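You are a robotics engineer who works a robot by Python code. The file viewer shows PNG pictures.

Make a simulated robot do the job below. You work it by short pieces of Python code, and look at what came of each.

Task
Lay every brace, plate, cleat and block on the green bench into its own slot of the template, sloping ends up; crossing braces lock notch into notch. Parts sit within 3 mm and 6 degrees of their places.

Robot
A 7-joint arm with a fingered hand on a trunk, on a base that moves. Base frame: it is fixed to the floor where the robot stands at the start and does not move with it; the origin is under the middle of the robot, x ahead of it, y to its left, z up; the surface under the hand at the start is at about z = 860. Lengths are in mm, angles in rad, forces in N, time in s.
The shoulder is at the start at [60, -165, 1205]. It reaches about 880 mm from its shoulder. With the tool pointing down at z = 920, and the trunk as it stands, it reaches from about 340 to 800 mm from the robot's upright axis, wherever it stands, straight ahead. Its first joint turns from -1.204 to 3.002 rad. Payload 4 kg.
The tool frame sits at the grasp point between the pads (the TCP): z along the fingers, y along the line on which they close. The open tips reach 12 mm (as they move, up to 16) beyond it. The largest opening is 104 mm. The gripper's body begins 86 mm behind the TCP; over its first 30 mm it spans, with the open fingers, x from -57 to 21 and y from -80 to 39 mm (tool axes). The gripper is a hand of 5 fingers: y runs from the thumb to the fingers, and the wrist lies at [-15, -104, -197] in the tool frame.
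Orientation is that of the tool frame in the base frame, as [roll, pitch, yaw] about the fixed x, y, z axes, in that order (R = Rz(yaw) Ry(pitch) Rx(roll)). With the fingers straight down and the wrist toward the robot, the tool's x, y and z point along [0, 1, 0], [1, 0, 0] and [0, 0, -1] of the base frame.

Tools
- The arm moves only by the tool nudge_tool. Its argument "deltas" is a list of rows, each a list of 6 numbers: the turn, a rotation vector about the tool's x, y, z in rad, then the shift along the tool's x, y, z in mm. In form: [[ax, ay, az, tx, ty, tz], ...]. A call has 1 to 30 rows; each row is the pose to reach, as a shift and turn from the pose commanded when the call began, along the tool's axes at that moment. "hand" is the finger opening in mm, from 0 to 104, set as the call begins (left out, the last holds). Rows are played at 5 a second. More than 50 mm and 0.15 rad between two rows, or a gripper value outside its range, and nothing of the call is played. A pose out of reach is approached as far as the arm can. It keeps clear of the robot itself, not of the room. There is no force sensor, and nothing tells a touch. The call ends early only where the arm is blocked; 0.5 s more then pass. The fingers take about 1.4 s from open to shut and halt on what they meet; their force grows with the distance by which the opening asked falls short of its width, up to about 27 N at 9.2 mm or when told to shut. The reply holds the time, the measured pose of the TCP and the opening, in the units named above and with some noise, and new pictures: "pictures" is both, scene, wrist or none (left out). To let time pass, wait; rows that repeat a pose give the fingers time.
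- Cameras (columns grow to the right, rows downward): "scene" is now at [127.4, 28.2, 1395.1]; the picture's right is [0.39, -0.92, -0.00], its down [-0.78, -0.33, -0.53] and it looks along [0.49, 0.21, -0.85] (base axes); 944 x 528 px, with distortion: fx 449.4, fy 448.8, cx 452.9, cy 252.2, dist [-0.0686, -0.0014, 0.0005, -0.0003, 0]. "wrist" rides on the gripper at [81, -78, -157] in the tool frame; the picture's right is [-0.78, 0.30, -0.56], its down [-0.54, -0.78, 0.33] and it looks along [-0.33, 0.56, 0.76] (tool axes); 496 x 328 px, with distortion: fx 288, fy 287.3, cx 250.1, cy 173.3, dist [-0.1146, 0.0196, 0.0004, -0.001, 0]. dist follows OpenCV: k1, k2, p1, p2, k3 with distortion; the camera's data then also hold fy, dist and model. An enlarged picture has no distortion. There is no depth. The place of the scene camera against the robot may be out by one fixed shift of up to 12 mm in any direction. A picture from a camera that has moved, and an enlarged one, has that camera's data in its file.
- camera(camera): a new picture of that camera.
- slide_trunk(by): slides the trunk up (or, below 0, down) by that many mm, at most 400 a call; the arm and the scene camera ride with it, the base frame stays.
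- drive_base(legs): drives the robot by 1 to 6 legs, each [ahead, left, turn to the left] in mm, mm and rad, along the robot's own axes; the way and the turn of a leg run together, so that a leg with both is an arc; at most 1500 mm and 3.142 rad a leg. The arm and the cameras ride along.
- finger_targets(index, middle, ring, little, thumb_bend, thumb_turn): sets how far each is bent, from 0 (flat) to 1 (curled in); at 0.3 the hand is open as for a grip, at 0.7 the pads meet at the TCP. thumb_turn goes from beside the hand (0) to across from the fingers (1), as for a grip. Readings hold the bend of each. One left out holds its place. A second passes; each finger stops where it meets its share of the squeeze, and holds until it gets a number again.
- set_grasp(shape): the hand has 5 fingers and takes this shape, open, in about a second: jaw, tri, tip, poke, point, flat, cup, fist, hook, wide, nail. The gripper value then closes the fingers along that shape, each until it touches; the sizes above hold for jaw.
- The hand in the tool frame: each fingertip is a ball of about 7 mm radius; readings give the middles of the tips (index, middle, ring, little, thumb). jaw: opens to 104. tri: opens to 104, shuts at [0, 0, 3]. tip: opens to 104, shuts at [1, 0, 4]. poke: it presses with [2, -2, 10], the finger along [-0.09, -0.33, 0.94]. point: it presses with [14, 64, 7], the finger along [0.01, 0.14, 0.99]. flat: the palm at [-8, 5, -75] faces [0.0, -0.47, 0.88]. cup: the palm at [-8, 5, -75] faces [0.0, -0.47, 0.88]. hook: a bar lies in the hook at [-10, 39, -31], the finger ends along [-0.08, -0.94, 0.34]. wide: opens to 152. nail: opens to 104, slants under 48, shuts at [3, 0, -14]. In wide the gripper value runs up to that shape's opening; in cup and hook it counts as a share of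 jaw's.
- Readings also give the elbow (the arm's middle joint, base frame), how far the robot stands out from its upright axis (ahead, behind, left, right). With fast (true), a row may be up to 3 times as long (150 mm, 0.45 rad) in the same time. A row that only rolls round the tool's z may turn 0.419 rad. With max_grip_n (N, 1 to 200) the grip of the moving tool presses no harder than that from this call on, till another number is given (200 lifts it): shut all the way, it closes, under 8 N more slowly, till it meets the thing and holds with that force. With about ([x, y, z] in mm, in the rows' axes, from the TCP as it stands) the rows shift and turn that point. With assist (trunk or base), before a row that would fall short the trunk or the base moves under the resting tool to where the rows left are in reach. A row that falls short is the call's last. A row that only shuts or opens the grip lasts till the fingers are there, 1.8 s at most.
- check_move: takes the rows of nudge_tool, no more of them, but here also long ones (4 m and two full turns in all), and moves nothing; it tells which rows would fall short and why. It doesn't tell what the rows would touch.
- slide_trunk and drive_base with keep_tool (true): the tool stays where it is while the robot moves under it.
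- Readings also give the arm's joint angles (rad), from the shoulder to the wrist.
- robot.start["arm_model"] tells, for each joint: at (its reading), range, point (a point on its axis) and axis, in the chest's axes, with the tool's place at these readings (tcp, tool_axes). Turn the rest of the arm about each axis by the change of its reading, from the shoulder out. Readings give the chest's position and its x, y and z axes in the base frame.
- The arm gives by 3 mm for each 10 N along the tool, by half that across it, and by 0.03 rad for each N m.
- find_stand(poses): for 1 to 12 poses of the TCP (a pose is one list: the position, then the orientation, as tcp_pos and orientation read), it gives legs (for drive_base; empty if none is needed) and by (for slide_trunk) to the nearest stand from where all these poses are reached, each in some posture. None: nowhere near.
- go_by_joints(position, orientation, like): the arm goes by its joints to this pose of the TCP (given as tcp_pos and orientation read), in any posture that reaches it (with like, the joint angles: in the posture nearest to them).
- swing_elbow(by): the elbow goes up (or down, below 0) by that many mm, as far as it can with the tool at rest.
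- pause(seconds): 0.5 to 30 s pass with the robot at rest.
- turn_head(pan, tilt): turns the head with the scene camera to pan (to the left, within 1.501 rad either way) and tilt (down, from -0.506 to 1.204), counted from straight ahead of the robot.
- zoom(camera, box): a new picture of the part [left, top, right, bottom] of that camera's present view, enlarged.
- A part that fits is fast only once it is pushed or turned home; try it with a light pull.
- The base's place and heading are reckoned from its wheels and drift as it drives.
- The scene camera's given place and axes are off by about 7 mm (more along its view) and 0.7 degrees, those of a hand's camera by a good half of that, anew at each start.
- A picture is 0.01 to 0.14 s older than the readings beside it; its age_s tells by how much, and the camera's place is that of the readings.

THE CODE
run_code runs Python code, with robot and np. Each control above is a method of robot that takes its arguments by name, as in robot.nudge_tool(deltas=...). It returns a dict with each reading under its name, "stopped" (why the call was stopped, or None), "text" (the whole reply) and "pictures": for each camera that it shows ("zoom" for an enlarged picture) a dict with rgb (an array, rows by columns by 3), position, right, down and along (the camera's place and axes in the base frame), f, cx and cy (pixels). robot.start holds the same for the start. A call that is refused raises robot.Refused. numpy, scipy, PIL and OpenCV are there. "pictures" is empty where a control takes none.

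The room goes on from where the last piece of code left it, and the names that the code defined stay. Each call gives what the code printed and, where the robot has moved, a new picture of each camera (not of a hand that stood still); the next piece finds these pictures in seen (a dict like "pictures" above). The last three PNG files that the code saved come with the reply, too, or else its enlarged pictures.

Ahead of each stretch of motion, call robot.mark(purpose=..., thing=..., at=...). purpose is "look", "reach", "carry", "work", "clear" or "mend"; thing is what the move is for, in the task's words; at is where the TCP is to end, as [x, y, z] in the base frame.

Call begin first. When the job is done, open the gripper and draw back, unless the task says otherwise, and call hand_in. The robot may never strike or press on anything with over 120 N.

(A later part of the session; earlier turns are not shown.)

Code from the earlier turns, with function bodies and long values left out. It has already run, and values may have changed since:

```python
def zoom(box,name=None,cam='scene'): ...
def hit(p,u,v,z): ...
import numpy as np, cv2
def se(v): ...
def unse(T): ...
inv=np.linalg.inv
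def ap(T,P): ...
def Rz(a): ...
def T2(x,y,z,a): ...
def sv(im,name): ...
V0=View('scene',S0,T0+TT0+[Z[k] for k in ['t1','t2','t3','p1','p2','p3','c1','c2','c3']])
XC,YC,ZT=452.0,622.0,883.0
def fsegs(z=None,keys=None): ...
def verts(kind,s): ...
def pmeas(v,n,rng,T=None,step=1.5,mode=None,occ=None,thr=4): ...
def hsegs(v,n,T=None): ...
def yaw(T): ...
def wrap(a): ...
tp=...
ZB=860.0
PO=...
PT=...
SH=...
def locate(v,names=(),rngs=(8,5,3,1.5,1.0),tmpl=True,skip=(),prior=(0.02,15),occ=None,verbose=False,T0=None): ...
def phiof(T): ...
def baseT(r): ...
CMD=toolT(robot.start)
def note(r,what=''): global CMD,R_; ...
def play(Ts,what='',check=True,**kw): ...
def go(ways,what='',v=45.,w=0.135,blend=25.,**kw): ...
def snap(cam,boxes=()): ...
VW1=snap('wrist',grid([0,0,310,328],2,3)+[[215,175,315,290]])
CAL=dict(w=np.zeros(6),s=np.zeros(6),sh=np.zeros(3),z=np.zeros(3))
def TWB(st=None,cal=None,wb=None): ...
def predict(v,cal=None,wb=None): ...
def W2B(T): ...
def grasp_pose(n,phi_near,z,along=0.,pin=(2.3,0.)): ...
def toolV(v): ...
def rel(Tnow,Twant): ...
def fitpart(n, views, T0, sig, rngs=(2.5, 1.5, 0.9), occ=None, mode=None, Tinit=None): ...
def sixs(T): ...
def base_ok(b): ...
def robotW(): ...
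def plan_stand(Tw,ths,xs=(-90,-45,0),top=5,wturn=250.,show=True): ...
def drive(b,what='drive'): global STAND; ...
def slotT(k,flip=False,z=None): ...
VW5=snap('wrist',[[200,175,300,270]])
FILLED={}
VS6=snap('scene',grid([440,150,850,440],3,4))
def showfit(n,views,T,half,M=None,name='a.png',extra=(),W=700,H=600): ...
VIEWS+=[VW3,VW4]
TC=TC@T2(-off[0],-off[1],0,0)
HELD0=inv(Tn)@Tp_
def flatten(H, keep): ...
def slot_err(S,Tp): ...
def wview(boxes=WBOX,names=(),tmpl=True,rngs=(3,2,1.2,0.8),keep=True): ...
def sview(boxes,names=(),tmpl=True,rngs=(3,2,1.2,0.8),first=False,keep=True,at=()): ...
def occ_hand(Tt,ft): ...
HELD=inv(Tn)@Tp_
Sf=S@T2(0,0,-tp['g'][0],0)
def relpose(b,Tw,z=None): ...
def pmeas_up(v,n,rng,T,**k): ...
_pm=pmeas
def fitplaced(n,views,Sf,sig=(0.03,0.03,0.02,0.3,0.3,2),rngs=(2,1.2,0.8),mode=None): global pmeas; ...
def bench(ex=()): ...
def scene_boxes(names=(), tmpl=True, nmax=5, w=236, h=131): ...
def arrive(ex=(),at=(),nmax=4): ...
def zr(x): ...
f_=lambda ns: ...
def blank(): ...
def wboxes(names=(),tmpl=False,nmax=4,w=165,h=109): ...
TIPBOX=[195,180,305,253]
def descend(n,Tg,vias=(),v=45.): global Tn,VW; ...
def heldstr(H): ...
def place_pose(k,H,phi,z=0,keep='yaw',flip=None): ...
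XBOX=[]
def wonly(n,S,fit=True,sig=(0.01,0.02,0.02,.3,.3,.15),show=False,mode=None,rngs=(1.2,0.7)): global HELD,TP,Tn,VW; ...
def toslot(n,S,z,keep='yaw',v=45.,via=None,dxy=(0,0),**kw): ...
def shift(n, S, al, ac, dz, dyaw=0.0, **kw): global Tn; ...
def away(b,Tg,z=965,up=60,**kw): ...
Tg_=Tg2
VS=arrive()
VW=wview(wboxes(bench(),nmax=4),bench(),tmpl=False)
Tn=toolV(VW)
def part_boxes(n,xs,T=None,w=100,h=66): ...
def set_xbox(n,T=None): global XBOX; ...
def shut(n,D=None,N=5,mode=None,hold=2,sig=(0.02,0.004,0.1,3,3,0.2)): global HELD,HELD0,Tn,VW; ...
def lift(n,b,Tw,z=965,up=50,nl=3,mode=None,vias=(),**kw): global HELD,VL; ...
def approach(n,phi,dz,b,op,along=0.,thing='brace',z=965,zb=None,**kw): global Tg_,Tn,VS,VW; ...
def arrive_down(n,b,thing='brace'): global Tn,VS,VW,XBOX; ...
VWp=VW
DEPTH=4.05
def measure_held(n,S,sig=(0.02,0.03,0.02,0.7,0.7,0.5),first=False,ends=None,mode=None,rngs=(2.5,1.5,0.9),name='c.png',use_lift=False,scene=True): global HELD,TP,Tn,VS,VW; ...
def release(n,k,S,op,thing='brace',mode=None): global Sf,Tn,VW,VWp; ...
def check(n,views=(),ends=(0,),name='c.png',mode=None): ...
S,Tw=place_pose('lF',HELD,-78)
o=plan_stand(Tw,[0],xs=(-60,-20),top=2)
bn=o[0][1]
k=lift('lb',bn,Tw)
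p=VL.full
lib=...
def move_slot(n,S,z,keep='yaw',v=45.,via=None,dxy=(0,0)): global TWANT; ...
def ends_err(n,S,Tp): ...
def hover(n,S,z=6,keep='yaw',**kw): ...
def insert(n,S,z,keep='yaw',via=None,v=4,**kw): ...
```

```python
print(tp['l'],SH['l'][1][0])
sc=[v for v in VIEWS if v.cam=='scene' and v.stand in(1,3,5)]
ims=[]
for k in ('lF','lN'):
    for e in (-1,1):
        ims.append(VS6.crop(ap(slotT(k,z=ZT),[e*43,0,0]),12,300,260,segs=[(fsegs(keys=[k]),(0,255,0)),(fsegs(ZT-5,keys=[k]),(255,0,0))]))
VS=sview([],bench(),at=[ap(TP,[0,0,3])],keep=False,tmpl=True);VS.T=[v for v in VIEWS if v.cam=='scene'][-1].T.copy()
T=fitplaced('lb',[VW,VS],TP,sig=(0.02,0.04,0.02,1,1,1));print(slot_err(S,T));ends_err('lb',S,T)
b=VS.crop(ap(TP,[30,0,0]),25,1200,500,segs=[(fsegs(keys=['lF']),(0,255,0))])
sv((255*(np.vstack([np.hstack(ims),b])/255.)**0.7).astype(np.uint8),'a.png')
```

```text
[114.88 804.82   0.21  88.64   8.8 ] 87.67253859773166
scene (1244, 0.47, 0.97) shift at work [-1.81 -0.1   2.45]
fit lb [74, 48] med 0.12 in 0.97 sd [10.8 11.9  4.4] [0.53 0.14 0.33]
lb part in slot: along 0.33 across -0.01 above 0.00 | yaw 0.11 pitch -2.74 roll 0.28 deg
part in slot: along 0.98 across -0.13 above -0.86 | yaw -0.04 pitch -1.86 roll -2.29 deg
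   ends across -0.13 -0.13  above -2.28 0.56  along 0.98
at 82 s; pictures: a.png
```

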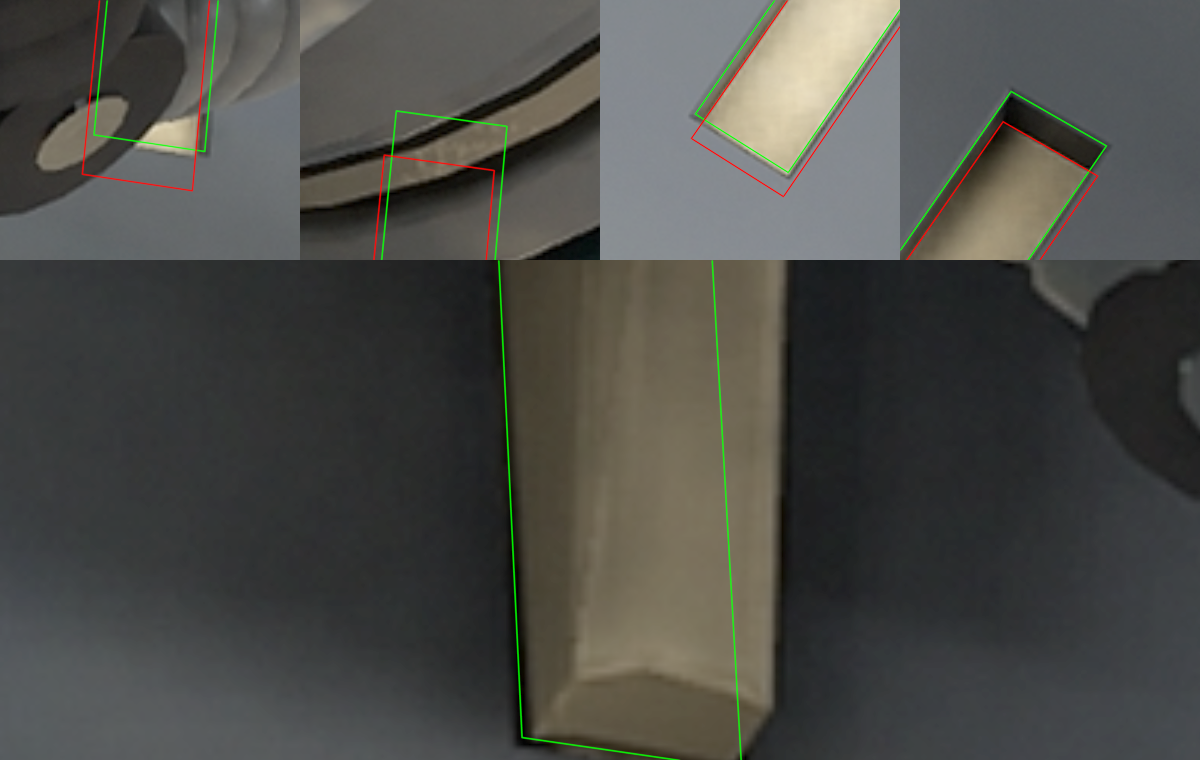

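```python
HELD=inv(Tn)@T
shift('lb',S,-1.1,0,-0.3,fit=False)
T=fitplaced('lb',[VW],TP,sig=(0.01,0.04,0.005,.2,.2,.2));print(slot_err(S,T));E=ends_err('lb',S,T)
if abs(E[:,0].mean())<0.5: release('lb','lF',S,19)
```

```text
err rot [ 0. -0. -0.] pos [-0.01  0.82 -1.1 ]
t 82.9 tcp [568.  792.9 880.5] phi -80.55 tilt [0.31 0.2 ] open 3.5 margin 0.31 base [-54.1, 879.2, -0.02] chest z 1209.1
wrist (777, 0.44, 0.95) vs predicted [-1.8  1.3 -0.3] [ 1.56 -0.02 -0.24]
rigid: part in slot: along 0.35 across 0.07 above -1.62 | yaw -0.05 pitch -1.88 roll -2.29 deg
fit lb [75] med 0.11 in 1.00 sd [8.2 9.5 4.8] [0.19 0.12 0.18]
lb part in slot: along 0.00 across -0.01 above -0.01 | yaw 0.04 pitch -1.13 roll -0.01 deg
part in slot: along 0.35 across 0.06 above -1.63 | yaw 0.00 pitch -3.01 roll -2.30 deg
   ends across 0.01 0.10  above -3.93 0.67  along 0.35
err rot [ 0.  0. -0.] pos [-0.08 -0.12 -0.  ]
t 84.4 tcp [567.9 793.  880.5] phi -80.55 tilt [0.31 0.2 ] open 18.9 margin 0.31 base [-54.1, 879.2, -0.02] chest z 1209.1
wrist (788, 0.5, 0.94) vs predicted [-1.8  1.2 -0.3] [ 1.58 -0.06 -0.21]
fit lb [76] med 0.12 in 1.00 sd [21.2  9.5  4.4] [0.24 0.23 0.51]
lb part in slot: along -0.02 across 0.04 above 0.19 | yaw 0.00 pitch 0.13 roll 0.13 deg
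at 84 s; pictures: scene, wrist, b.png
```

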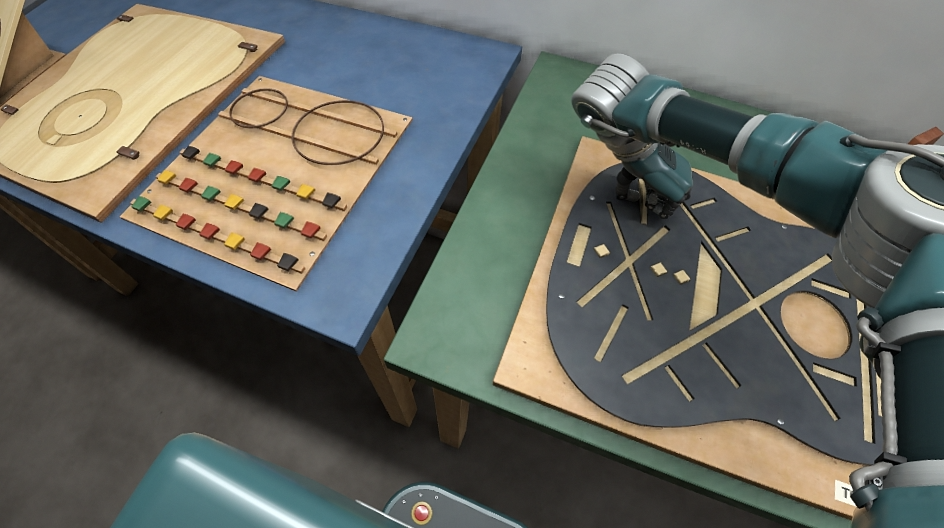

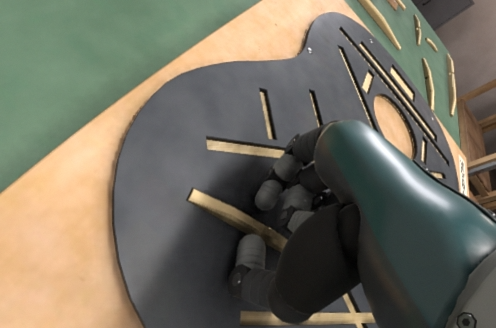

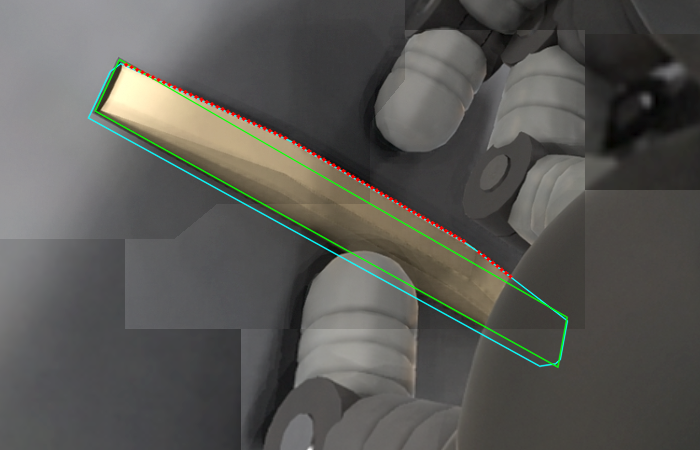

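```python
o=plan_stand(grasp_pose('la',-66,853),[0],xs=(-45,0),top=3)
bn=np.array([-10,440,0.])
approach('la',-66,2.0,bn,19)
check('lb',[VWp])
arrive_down('la',bn)
```

```text
416 [  0.   467.62] 0 [ 720.2  -320.    -65.85] 0.74
475 [  0.   407.62] 0 [ 720.2  -260.    -65.85] 0.71
535 [  0.   347.62] 0 [ 720.2  -200.    -65.85] 0.66
err rot [ 0.4  2.  -1.5] pos [-0.38  0.6   0.1 ]
t 86.6 tcp [669.8 571.5 964.9] phi -66.91 tilt [0.1  0.07] open 18.9 margin 0.63 base [-54.1, 879.2, -0.02] chest z 1210.0
scene (1694, 0.26, 0.96) shift at work [-0.19 -0.09  0.19]
fit lb [74, 81] med 0.11 in 1.00 sd [14.2  8.   2.8] [0.26 0.11 0.25]
lb part in slot: along 0.03 across 0.18 above 0.01 | yaw 0.03 pitch 0.06 roll 0.50 deg
t 89.7 tcp [708.  130.8 965.1] phi -66.80 tilt [0.2  0.11] open 18.9 margin 0.62 base [-24.0, 436.9, -0.02] chest z 1210.9
want [-10. 440.   0.] odo [-16.73 436.71  -0.01]
coarse [ 0. -1.  0.] 22289
scene (2428, 0.24, 0.97) shift at work [-0.51  0.35 -0.16]
wrist (354, 0.26, 0.99) vs predicted [0.6 3.5 0.5] [-0.24 -0.86 -0.81]
err rot [-2.2  4.7  2.8] pos [-0.34 -0.48  1.  ]
t 91.7 tcp [707.8 135.3 856.1] phi -66.80 tilt [0.25 0.01] open 18.9 margin 0.63 base [-24.0, 437.3, -0.022] chest z 1209.9
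wrist (246, 0.49, 0.98) vs predicted [-1.7  2.5  0.6] [ 0.85 -0.39 -0.41]
tool vs target rot(deg) [-0.11  0.2   0.17] pos [-0.29 -0.25 -0.37] tips [2.7, 17.2, -14.2] [2.2, -17.3, -14.8]
at 92 s; pictures: scene, wrist, c.png, a.png
```

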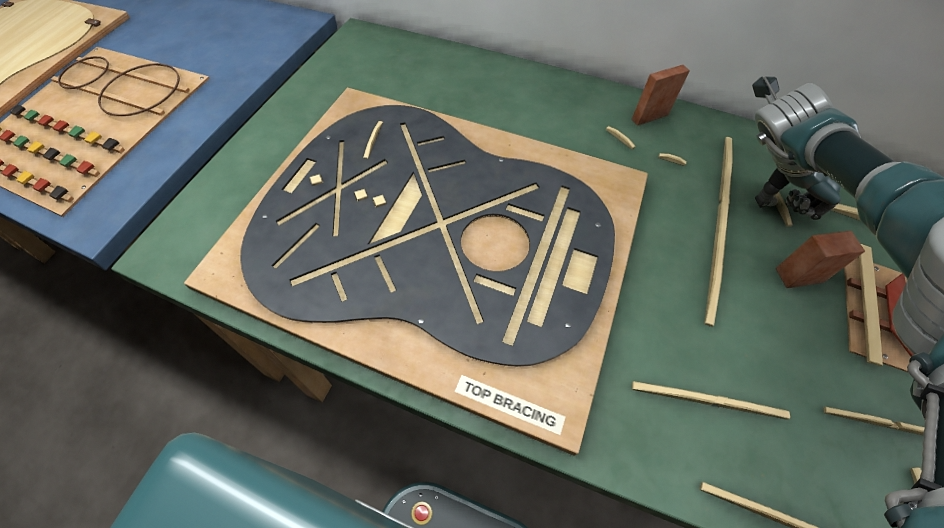

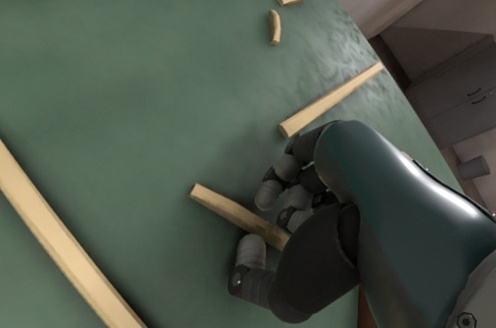

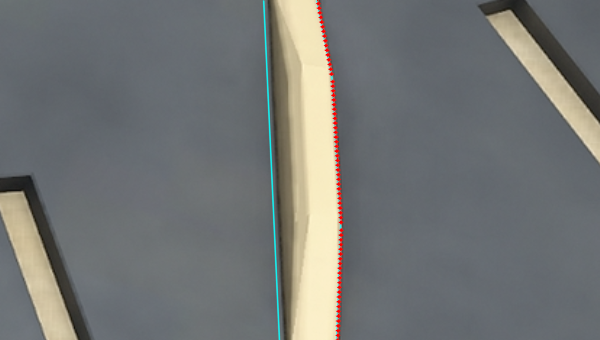

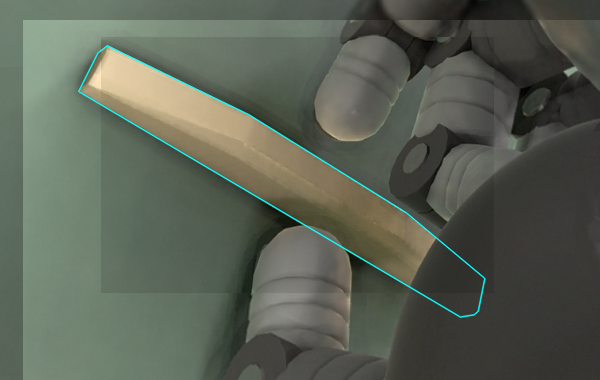

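```python
lib=r'''
HANDP=np.array([[x,y,z] for x in (-58,-17,24) for y in (-68,-20,20,58) for z in (-129,-86,-50,-25)]+[[x,y,-7] for x in(-8,12) for y in(-45,0,35)]+[[x,y,z] for x in(-65,30) for y in(-150,-60) for z in(-130,-200)],float)
def clearance(Ts,held=None,ex=()):
    P=HANDP
    if held is not None:
        L=SH[PT[held]][1][0]/2;P=np.r_[P,ap(HELD,np.r_[verts(*SH[PT[held]]),[[x,0,0] for x in np.linspace(-L,L,15)]])]
    out={}
    for n in('neck','tail'):
        if n==held or n in ex: continue
        s=SH[n][1];c=np.array([0,0,s[2]/2]);m=1e9
        for T in Ts: m=min(m,np.linalg.norm(np.maximum(abs(ap(inv(PO[n])@T,P)-c)-s/2,0),axis=1).min())
        out[n]=round(float(m))
    return out
def dense(Ts):
    out=[]
    for a,b in zip(Ts,Ts[1:]):
        d=unse(inv(a)@b);out+=[a@se(d*f) for f in (0,.33,.66)]
    return out+[Ts[-1]]
HOLDING=None
_play0=play if '_play0' not in globals() else _play0
def play(Ts,what='',check=True,minclear=12,**kw):
    if len(Ts)>3:
        ex=[n for n in('neck','tail') if what.endswith(n) or (what=='away' and n==LASTP)]
        c=clearance([TWB()@T for T in dense([CMD]+list(Ts))],HOLDING,ex)
        if c and min(c.values())<minclear: raise RuntimeError('too near a block %s'%c)
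    return _play0(Ts,what,check,**kw)
_drive0=drive if '_drive0' not in globals() else _drive0
def drive(b,what='drive'):
    b0=robotW();d=Rz(-b0[2])@np.r_[b[:2]-b0[:2],0];dth=wrap(b[2]-b0[2]);Ts=[];Tr=inv(baseT(R_))@CMD;ok=True
    th=dth if abs(dth)>1e-4 else 1e-4;M=lambda t:np.array([[np.sin(t*th),-(1-np.cos(t*th))],[1-np.cos(t*th),np.sin(t*th)]])/th
    u=np.linalg.solve(M(1),d[:2]);xs=[]
    for t in np.linspace(0,1,40):
        p=M(t)@u;B=T2(b0[0],b0[1],CAL['z'][0],b0[2])@T2(p[0],p[1],0,t*dth);Ts.append(B@Tr);ok&=base_ok([B[0,3],B[1,3],yaw(B)]);xs.append(B[0,3])
    c=clearance(Ts,HOLDING)
    if not ok or (c and min(c.values())<15) or max(xs)>XMAX or max(T[0,3] for T in Ts)>885: raise RuntimeError('drive unsafe %s %s %.0f %.0f'%(ok,c,max(xs),max(T[0,3] for T in Ts)))
    return _drive0(b,what)
XMAX=25;LASTP=None
def carry(n,k,phi,b,thing='brace',flip=None,z=965,up=75,mode=None,**kw):
    global S,HOLDING,LASTP
    HOLDING=LASTP=n;S,Tw=place_pose(k,HELD,phi,flip=flip);print('place phi',np.degrees(phiof(Tw)))
    robot.mark(purpose='carry',thing=thing,at=zr(W2B(Tw)[:3,3]))
    lift(n,b,Tw,z=z,up=up,mode=mode,**kw)
    gap=R_['fingertips'][0][1]-R_['fingertips'][4][1];print('tip gap',round(gap,1));return gap>SH[PT[n]][1][1]+8.5
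_rel0=release if '_rel0' not in globals() else _rel0
def release(*a,**k):
    global HOLDING
    HOLDING=None;return _rel0(*a,**k)
def base_ok(b):
    T=T2(b[0],b[1],0,b[2])
    for leg in [(262,y) for y in (-215,-175,-130)]+[(262,y) for y in (950,990,1030,1075,1110)]:
        p=np.abs(ap(inv(T),[leg[0],leg[1],0])[:2])
        if np.linalg.norm(np.maximum(p-165,0))<75+22: return False
    return True
'''
open('lib22.py','w').write(lib);exec(lib)
shut('la',hold=2)
S,Tw=place_pose('lN',HELD,-102);o=plan_stand(Tw,[-15,-25,-35],xs=(-180,-135,-90),top=4,wturn=100)
```

```text
err rot [ 1. -3. -0.] pos [ 0.21 -0.24  0.  ]
t 93.4 tcp [707.9 135.6 856.1] phi -66.80 tilt [ 0.07 -0.01] open 2.9 margin 0.63 base [-24.0, 437.3, -0.022] chest z 1209.9
wrist (203, 0.5, 0.97) vs predicted [-2.   4.2  0.5] [ 0.77 -0.38 -0.35]
fit la [101] med 0.40 in 1.00 sd [9.  3.9 2.7] [0.1  0.12 0.19]
moved rot(deg) [-2.07  0.02  0.37] pos [-0.5  -2.47  0.09]
held pos [ 3.2  -1.98 -4.56] yaw -0.53 pitch 0.28 roll 2.18 tips [3.9, 7.0, -12.9] [3.8, -12.4, -14.4]
648 [-90.   943.56] -15 [450.99 -24.1  -87.35] 0.36
659 [-90.   883.56] -15 [435.46  33.86 -87.35] 0.33
695 [ -90.   1003.56] -15 [466.52 -82.05 -87.35] 0.36
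712 [-135.    943.56] -15 [494.46 -12.45 -87.35] 0.33
at 93 s; pictures: scene, wrist, a.png
```

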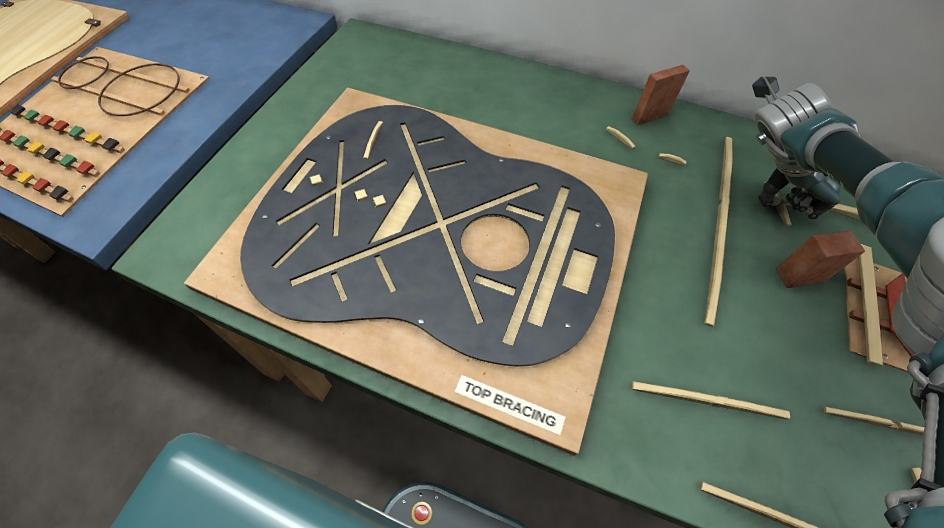

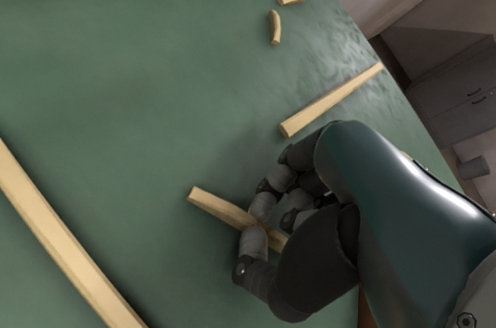

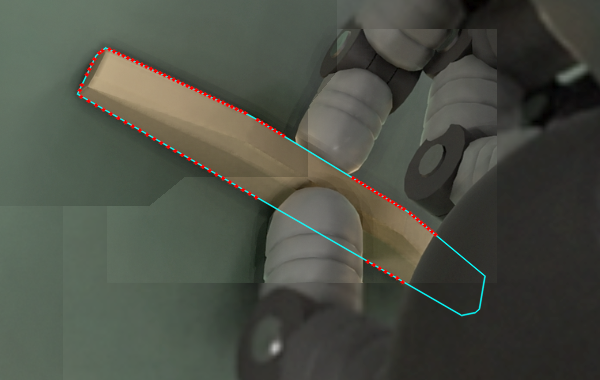

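```python
bn=np.array([-100,1010,np.radians(-20)])
if carry('la','lN',-102,bn):
    drive(bn);measure_held('la',S,first=True)
    E=hover('la',S,5)
```

```text
place phi -102.34553731038214
err rot [-4.6 -2.  -2.4] pos [-0.77 -0.52 -0.7 ]
t 96.8 tcp [457.6 383.4 965.7] phi -83.47 tilt [-0.08 -0.27] open 2.7 margin 0.23 base [-24.0, 437.3, -0.022] chest z 1207.9
fit la [88] med 0.35 in 1.00 sd [11.5 18.4 10.6] [0.23 0.16 0.28]
held pos [ 3.73 -2.22 -4.63] yaw -1.37 pitch -0.95 roll 2.37
tip gap 19.4
t 100.3 tcp [332.  788.6 965.7] phi -103.01 tilt [-0.21 -0.16] open 3.2 margin 0.23 base [-100.8, 1000.3, -0.358] chest z 1207.6
want [-100.   1010.     -0.35] odo [-102.48  997.64   -0.34]
coarse [1. 6. 7.] 11566
scene (1323, 0.17, 0.97) shift at work [-0.25  1.69 -0.2 ]
wrist (720, 0.41, 0.98) vs predicted [-1.3 -0.5 -1.3] [ 0.22 -1.64 -0.64]
fit la [88, 67] med 0.36 in 0.95 sd [9.4 9.7 4.1] [0.17 0.1  0.22]
held pos [ 3.48 -1.38 -4.62] yaw -3.39 pitch -0.81 roll -1.12
part in slot: along 2.13 across 2.24 above 83.46 | yaw 3.43 pitch 0.46 roll 1.37 deg
err rot [-1.3 -1.4 -3.9] pos [ 0.16 -0.22  1.02]
t 101.2 tcp [335.  790.7 886.2] phi -106.21 tilt [ 0.05 -0.05] open 3.3 margin 0.31 base [-100.9, 1000.7, -0.358] chest z 1208.3
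scene (999, 0.29, 0.96) shift at work [ 0.14  0.02 -0.24]
wrist (339, 0.33, 1.0) vs predicted [ 0.2 -2.1  0.1] [ 0.23 -2.19 -0.05]
fit la [67, 47] med 0.33 in 0.98 sd [ 7.9 10.   4.2] [0.17 0.13 0.25]
held pos [ 3.6  -1.31 -4.64] yaw -2.15 pitch -0.76 roll -1.76
part in slot: along -0.60 across -1.03 above 5.22 | yaw -1.01 pitch 0.67 roll 1.84 deg
   ends across -0.26 -1.79  above 5.74 4.69  along -0.60
at 101 s; pictures: scene, wrist, b.png, c.png
```

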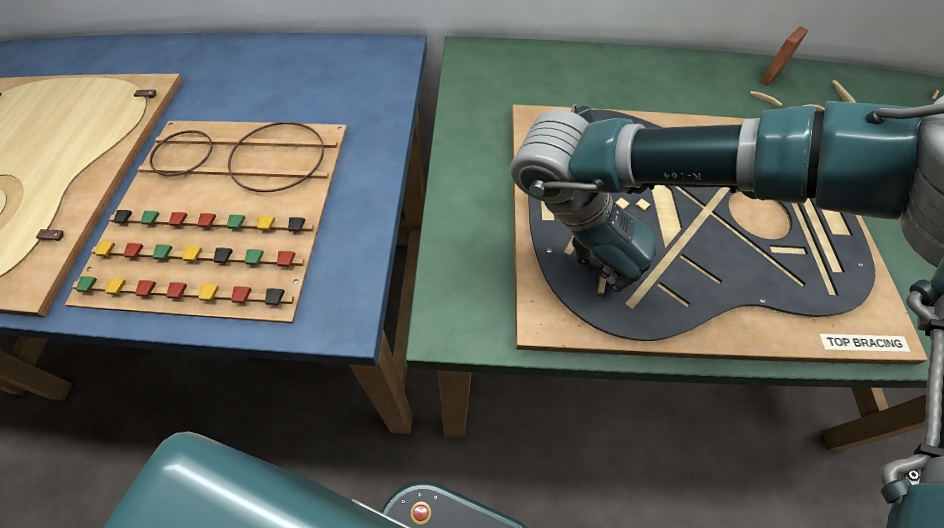

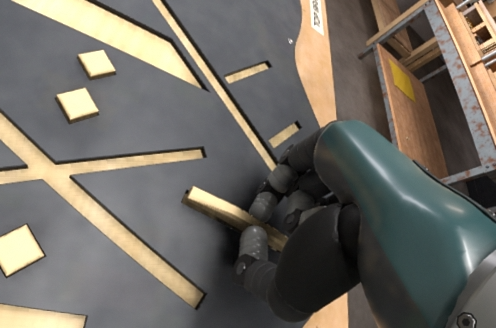

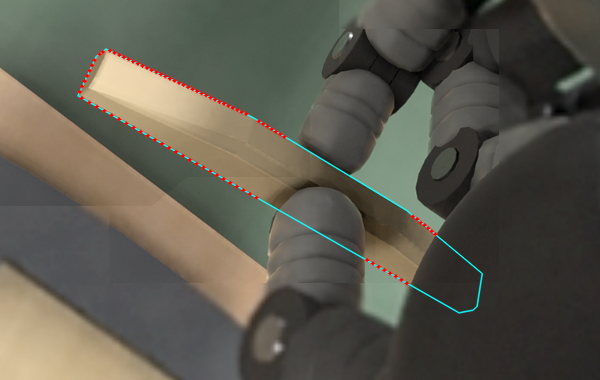

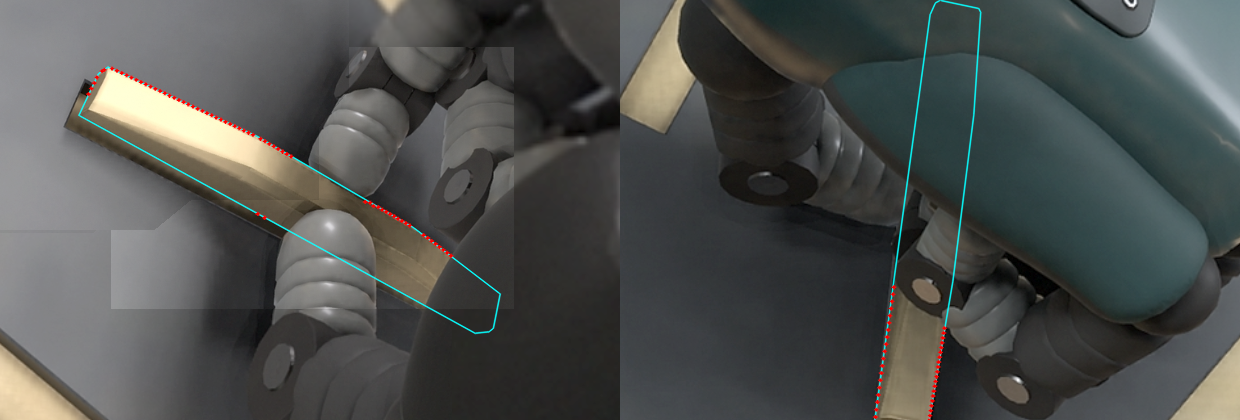

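```python
for b in [[0,0,165,109],[0,100,165,209],[0,219,165,328],[130,30,295,139],[130,219,295,328]]: VW.add(zoom(b,cam='wrist'))
for b in [[530,230,687,317],[650,180,807,267],[740,200,897,287],[620,240,777,327],[740,60,897,147]]: VS.add(zoom(b))
for v in (VW,VS):
    T0=v.T.copy();print(locate(v,bench(),rngs=(3,1.5,1.0,0.7),skip=FILLED,prior=(0.01,10),occ=occ_hand(Tn,R_['fingertips'])),ap(v.T@inv(T0),TP[:3,3])-TP[:3,3])
Tn=toolV(VW)
T=fitpart('la',[VW,VS],Tn@HELD,(0.03,0.03,0.03,1,1,1),occ=occ_hand(Tn,R_['fingertips']),rngs=(1.5,0.9,0.6));print(heldstr(inv(Tn)@T));print(slot_err(S,T))
a=VW.crop([400,790,ZT],130,900,600,segs=[(fsegs(),(0,255,0))],pts=[(VW.MT['xy'],(255,0,0))])
b=VS.crop(ap(T,[30,0,0]),25,500,600,segs=[(fsegs(),(0,255,0)),(hsegs(VS,'la',T),(0,255,255))],pts=[(fitpart.M[1]['xy'],(255,0,0))])
sv((255*(np.hstack([a,b])/255.)**0.7).astype(np.uint8),'a.png')
```

```text
(355, 0.26, 1.0) [-0.03  0.01 -0.01]
(968, 0.31, 0.98) [-0.   -0.07  0.04]
fit la [67, 47] med 0.15 in 0.99 sd [11.1 12.8  5.4] [0.2  0.17 0.36]
pos [ 3.45 -1.06 -4.44] yaw -1.90 pitch -0.22 roll -3.08
part in slot: along -0.40 across -0.79 above 5.01 | yaw -1.25 pitch 0.08 roll 3.13 deg
at 101 s; pictures: a.png
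```

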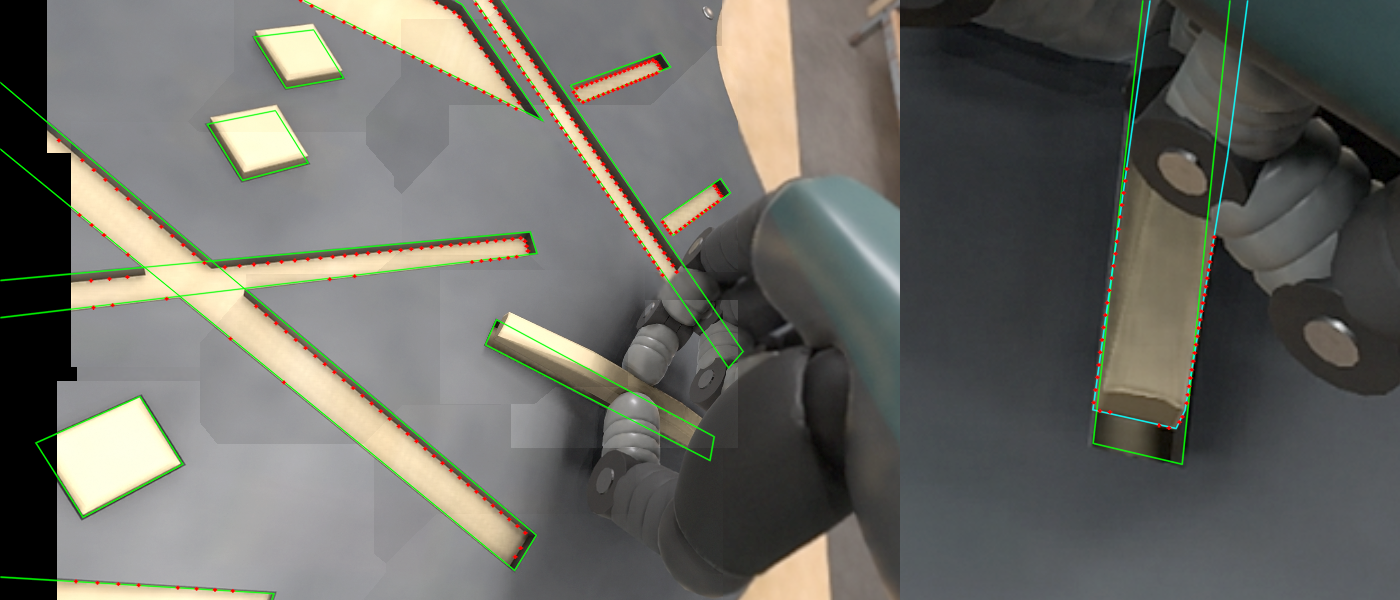

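```python
src=open('lib2.py').read();src=src[src.index('def tmeas'):src.index('def wt')].replace("(oc.mean(1)<0.62*ic.mean(1))&(oc[:,0]<oc[:,2]+30)","((oc.mean(1)<0.62*ic.mean(1))&(oc[:,0]<oc[:,2]+30)|(oc.mean(1)<0.85*ic.mean(1))&(oc[:,0]<oc[:,2]+6))");exec(src)
wv=[v for v in VIEWS if v.cam=='wrist'][-2:];ims=[]
Hn=inv(Tn)@T
for v in [VL]+wv:
    Tt=toolV(v);Tp=fitpart('la',[v],Tt@HELD0,(0.03,0.03,0.03,1,1,0.1),occ=occ_hand(Tt,R_['fingertips']),rngs=(3,1.5,0.9,0.6));print(heldstr(inv(Tt)@Tp))
    ims.append(v.crop(ap(Tt,[15,0,-10]),40,460,400,segs=[(hsegs(v,'la',Tt@Hn),(0,255,255))]))
sv((255*(np.hstack(ims)/255.)**0.7).astype(np.uint8),'a.png')
for v in (VW,VS):
    T0=v.T.copy();print(locate(v,bench(),rngs=(1.5,1.0,0.7),skip=FILLED,prior=(0.01,10),occ=occ_hand(Tn,R_['fingertips'])),ap(v.T@inv(T0),TP[:3,3])-TP[:3,3])
```

```text
fit la [88] med 0.39 in 1.00 sd [10.9 16.5  9.5] [0.19 0.09 0.1 ]
pos [ 3.66 -2.2  -4.57] yaw -1.23 pitch -0.68 roll 2.41
fit la [89] med 0.24 in 0.99 sd [11.9 19.   9. ] [0.21 0.08 0.1 ]
pos [ 3.2  -1.37 -4.53] yaw -2.70 pitch 0.44 roll -1.20
fit la [69] med 0.43 in 1.00 sd [21.1 23.3 12.6] [0.22 0.17 0.1 ]
pos [ 3.24 -1.47 -4.54] yaw -0.98 pitch 1.21 roll -0.30
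(420, 0.29, 1.0) [ 0.01 -0.    0.03]
(990, 0.31, 0.97) [-0.  0.  0.]
at 101 s; pictures: a.png
```

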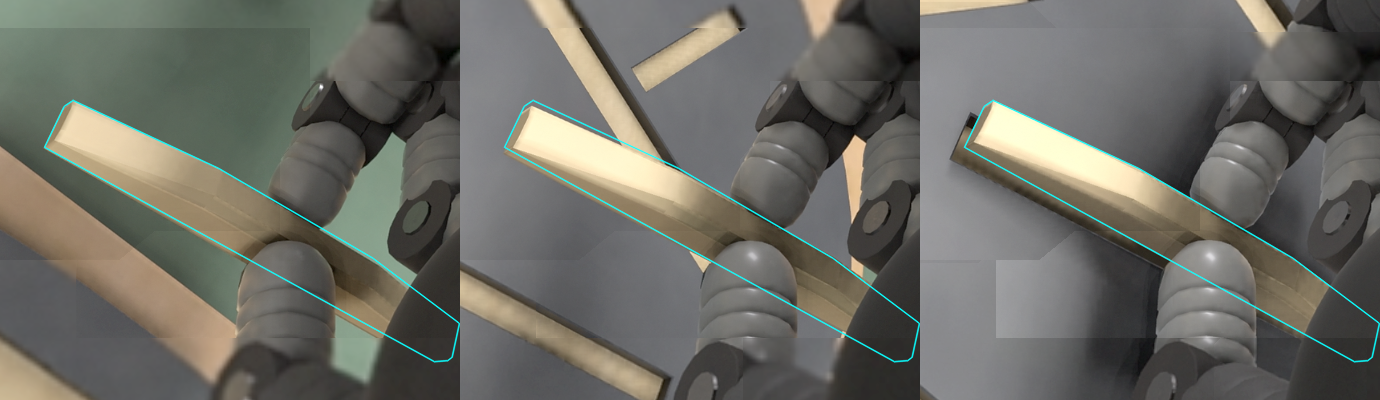

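```python
lib=r'''
def seen_in(n,S,ends=None,sig=(0.03,0.04,0.03,.6,.6,.3),name='c.png',mode=None,low=False):
    # fresh two-camera fit of the held part once it is at the slot
    global VS,TP,HELD
    L=SH[PT[n]][1][0]/2
    if ends is None: ends=(0,) if L<70 else (-L+50,L-50) if L<150 else (-L+50,0,L-50)
    VS=sview(scene_boxes(bench(),nmax=2),bench(),at=[ap(TP,[x,0,3]) for x in ends])
    global pmeas
    pmeas=_pm if low else pmeas_up
    try: TP=fitpart(n,[VW,VS],Tn@HELD,sig,occ=occ_hand(Tn,R_['fingertips']),rngs=(2,1.2,0.7),mode=mode)
    finally: pmeas=_pm
    HELD=inv(Tn)@TP;print('held',heldstr(HELD));print('seen',slot_err(S,TP))
    showfit(n,[VW,VS],TP,max(22,L*1.24),fitpart.M,W=620,H=420,name=name,extra=[(fsegs(),(0,255,0))]);return ends_err(n,S,TP)
def insert(n,S,z,keep='yaw',via=None,v=4,dxy=(0,0),**kw):
    h=(inv(S)@Tn@HELD)[2,3]-z
    move_slot(n,S,z,keep,v=v,via=via or min(h*0.55,4),dxy=dxy);wonly(n,S,fit=False);e=unse(inv(TWANT)@Tn);print('track err',(e[:3]*1000).round(1),e[3:]);return seen_in(n,S,**kw)
def good(E,ac=0.7,al=0.65,ab=0.9): return abs(E[:,1]).max()<ac and abs(E[:,0].mean())<al and E[:,2].mean()<ab
'''
open('lib23.py','w').write(lib);exec(lib)
Tn=toolV(VW);HELD=Hn
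E=insert('la',S,-1.4)
if good(E): release('la','lN',S,19)
```

```text
err rot [ 1.7 -0.1  5.9] pos [-1.41 -0.51 -1.04]
t 102.8 tcp [333.2 790.8 880.8] phi -105.30 tilt [0.08 0.07] open 3.2 margin 0.33 base [-100.9, 1000.7, -0.358] chest z 1208.3
wrist (391, 0.31, 0.99) vs predicted [-2.6 -1.8 -1. ] [ 0.17 -1.83 -0.07]
rigid: part in slot: along -0.36 across -0.04 above -1.63 | yaw -0.41 pitch 0.05 roll 3.01 deg
track err [ 1.3 -1.   7.2] [ 0.35 -0.09  0.23]
scene (989, 0.29, 0.96) shift at work [ 0.04 -0.02 -0.2 ]
fit la [61, 20] med 0.08 in 1.00 sd [17.  12.8  4.5] [0.52 0.16 0.28]
held pos [ 3.33 -1.05 -4.5 ] yaw -1.90 pitch 0.91 roll -3.34
seen part in slot: along -0.23 across -0.04 above -1.57 | yaw -0.38 pitch -1.09 roll 3.23 deg
   ends across 0.27 -0.35  above -2.40 -0.74  along -0.23
err rot [ 0. -0.  0.] pos [-0.   0.   0.1]
t 104.3 tcp [333.2 790.8 880.7] phi -105.30 tilt [0.08 0.07] open 19.6 margin 0.33 base [-100.9, 1000.7, -0.358] chest z 1208.3
wrist (395, 0.27, 1.0) vs predicted [-2.7 -1.7 -0.9] [ 0.29 -1.88  0.06]
fit la [74] med 0.16 in 1.00 sd [21.8  9.5  4.4] [0.24 0.23 0.51]
la part in slot: along -0.02 across 0.02 above -0.32 | yaw -0.01 pitch 0.17 roll 0.31 deg
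at 104 s; pictures: scene, wrist, c.png, b.png
```

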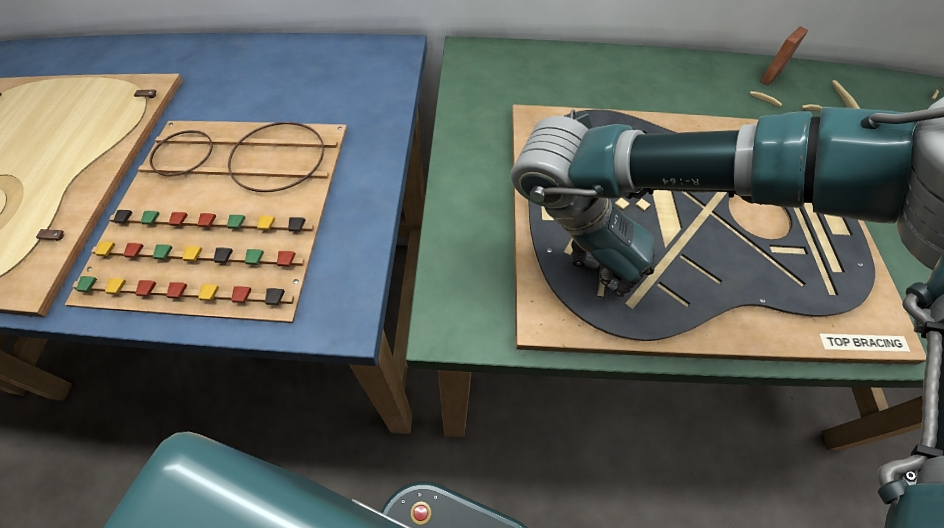

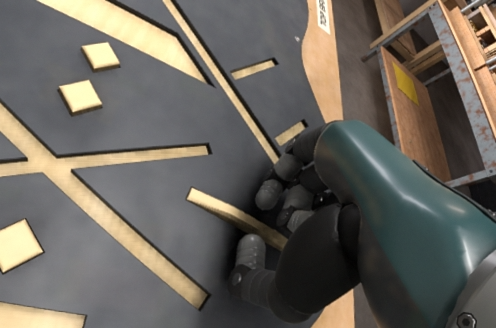

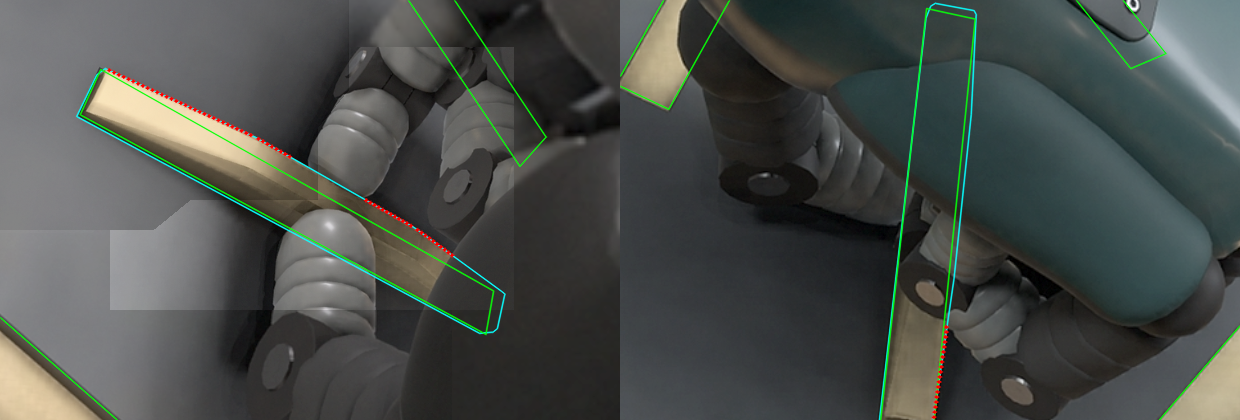

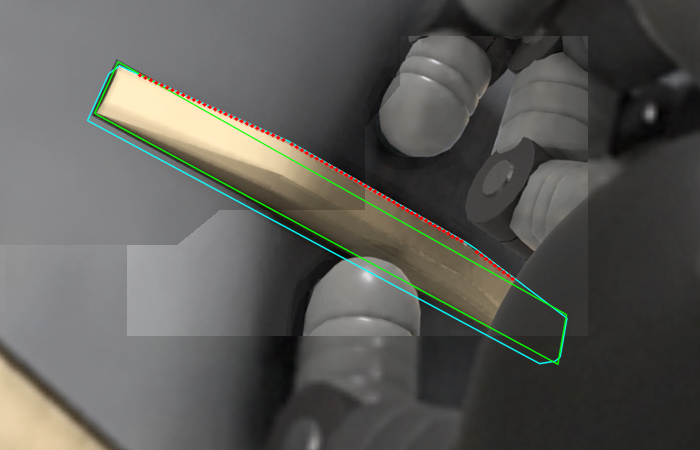

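```python
VW.add(zoom([200,235,340,328],cam='wrist'));VW.add(zoom([240,120,364,202],cam='wrist'))
Tt=toolV(VW)
g=lambda x,ys,zs:[(ap(Tt,[x,y,zs[0]]),ap(Tt,[x,y,zs[-1]])) for y in ys]+[(ap(Tt,[x,ys[0],z]),ap(Tt,[x,ys[-1],z])) for z in zs]
a=VW.crop(ap(Tt,[8,0,-20]),50,700,800,segs=[(g(12,[-60,-50,-40,-30,-20],[-7,-17,-27,-37]),(0,255,255)),(g(10,[20,30,40,50,60],[-7,-17,-27,-37,-47,-57]),(0,255,0))])
b=V0.crop([610,-60,ZB],70,700,800,segs=[([([x,-52,ZB+13],[x,-40,ZB+13]) for x in(547,555,603,611)],(0,255,255))])
sv((255*(np.hstack([a,b])/255.)**0.6).astype(np.uint8),'a.png')
```

```text
at 104 s; pictures: a.png
```

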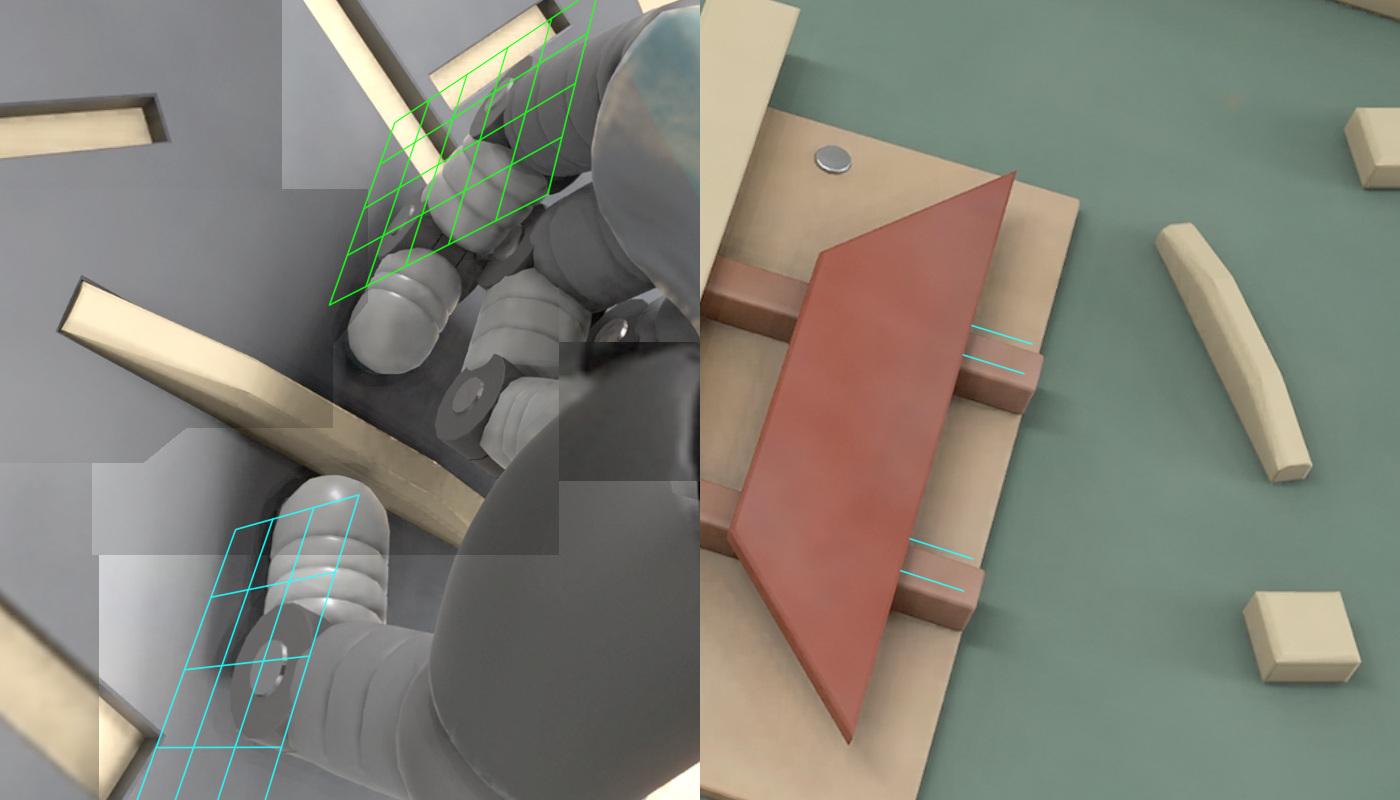

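```python
ims=[];CR={}
for nm,v,P,h in [('a',V0,[500,-5,ZB+13],45),('b',VW1,[500,-5,ZB+13],45),('c',V0,[640,-5,ZB+13],55),('d',VW5,[640,-5,ZB+13],55)]:
    ims.append(v.crop(P,h,700,520,segs=[(hsegs(v,'pop')+hsegs(v,'br'),(0,255,255))]));CR[nm]=(v,v.last)
sv((255*(np.vstack([np.hstack(ims[:2]),np.hstack(ims[2:])])/255.)**0.7).astype(np.uint8),'a.png')
print(PO['pop'][:3,3],PO['br'][:3,3])
```

```text
[577.58  20.68 871.18] [576.88 -23.75 871.18]
at 104 s; pictures: a.png
```

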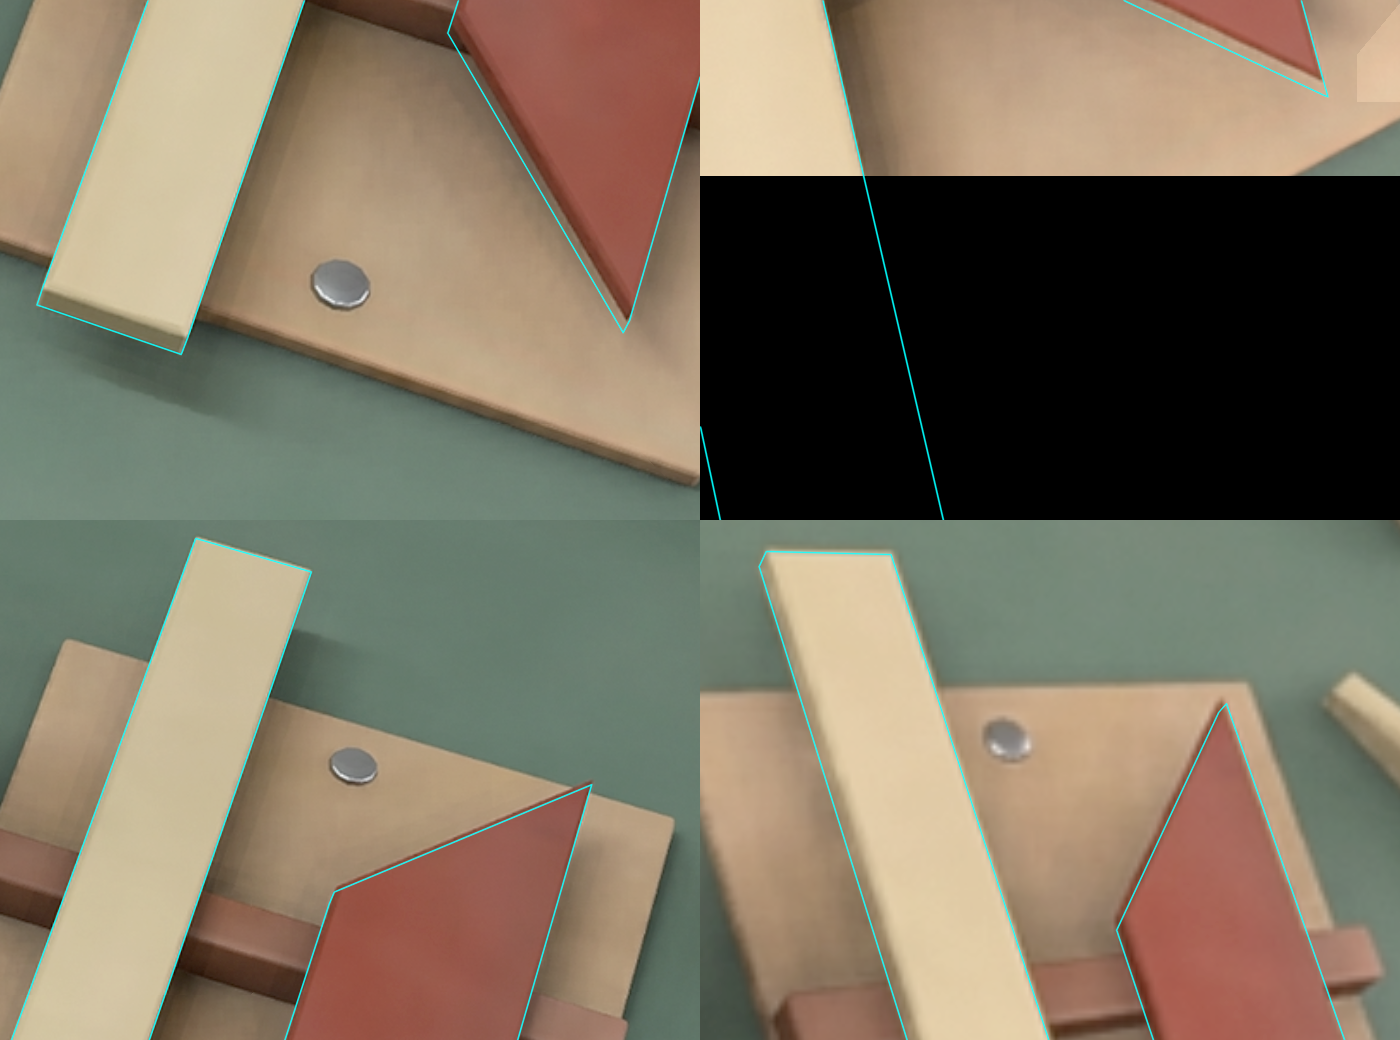

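```python
lib=r'''
def approach(n,phi,dz,b,op,along=0.,z=965,zb=None,piny=-1.2,ths=None,xs=(-90,-45,0),**kw):
    global Tg_,BN
    Tg_=grasp_pose(n,phi,(ZB if zb is None else zb)-6.7+dz,along=along,pin=(2.8,piny))
    if b is None: b=plan_stand(Tg_,ths,xs=xs,top=2,wturn=150)[0][1]
    BN=b;away(b,Tg_,z=z,hand=op,**kw)
def best_stand(k,phi,ths,xs=(-135,-90,-45,0),flip=None):
    S,Tw=place_pose(k,HELD,phi,flip=flip);return plan_stand(Tw,ths,xs=xs,top=2,wturn=150)[0][1]
'''
open('lib24.py','w').write(lib);exec(lib)
PO['br']=T2(1.6,0,0,0)@PO['br']
approach('f1b',-58,1.2,None,17,along=-6,ths=[-20,-10,0])
check('la',[VWp])
arrive_down('f1b',BN)
```

```text
663 [  0.   349.81] -20 [ 750.12 -195.22  -38.61] 0.7
680 [-45.   349.81] -10 [ 749.14 -314.69  -48.61] 0.68
err rot [-4.6  1.  -0.1] pos [ 2.36 -0.55  0.7 ]
t 107.3 tcp [535.  556.7 964.3] phi -59.12 tilt [ 0.18 -0.2 ] open 16.6 margin 0.46 base [-100.9, 1000.7, -0.358] chest z 1207.9
scene (1659, 0.19, 0.98) shift at work [ 0.08 -0.06 -0.19]
fit la [75, 87] med 0.16 in 1.00 sd [12.9  6.9  2.1] [0.22 0.1  0.14]
la part in slot: along -0.28 across -0.09 above -0.17 | yaw 0.00 pitch 0.25 roll -0.02 deg
t 111.4 tcp [614.2 -96.4 964.6] phi -60.38 tilt [ 0.18 -0.2 ] open 16.6 margin 0.46 base [-14.4, 360.7, -0.381] chest z 1207.4
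want [  0.   349.81  -0.35] odo [ -1.63 364.91  -0.36]
coarse [-2. -5.  0.] 23797
scene (2635, 0.22, 0.97) shift at work [ 0.21  0.33 -0.17]
wrist (275, 0.21, 0.98) vs predicted [-2.4 -2.6  1.8] [ 0.36 -1.47 -1.48]
err rot [-0.9 -4.5 -3.3] pos [ 1.44  0.12 -1.26]
t 113.2 tcp [ 616.8 -107.5  856.1] phi -59.81 tilt [-0.02  0.03] open 16.6 margin 0.44 base [-14.4, 360.4, -0.381] chest z 1208.2
wrist (150, 0.22, 0.99) vs predicted [ 2.4  2.8 -1.2] [ 1.99 -1.91 -0.18]
tool vs target rot(deg) [ 0.07  0.08 -0.23] pos [ 0.35  0.04 -0.08] tips [3.2, 14.5, -14.1] [2.5, -15.6, -15.2]
at 113 s; pictures: scene, wrist, c.png, a.png
```

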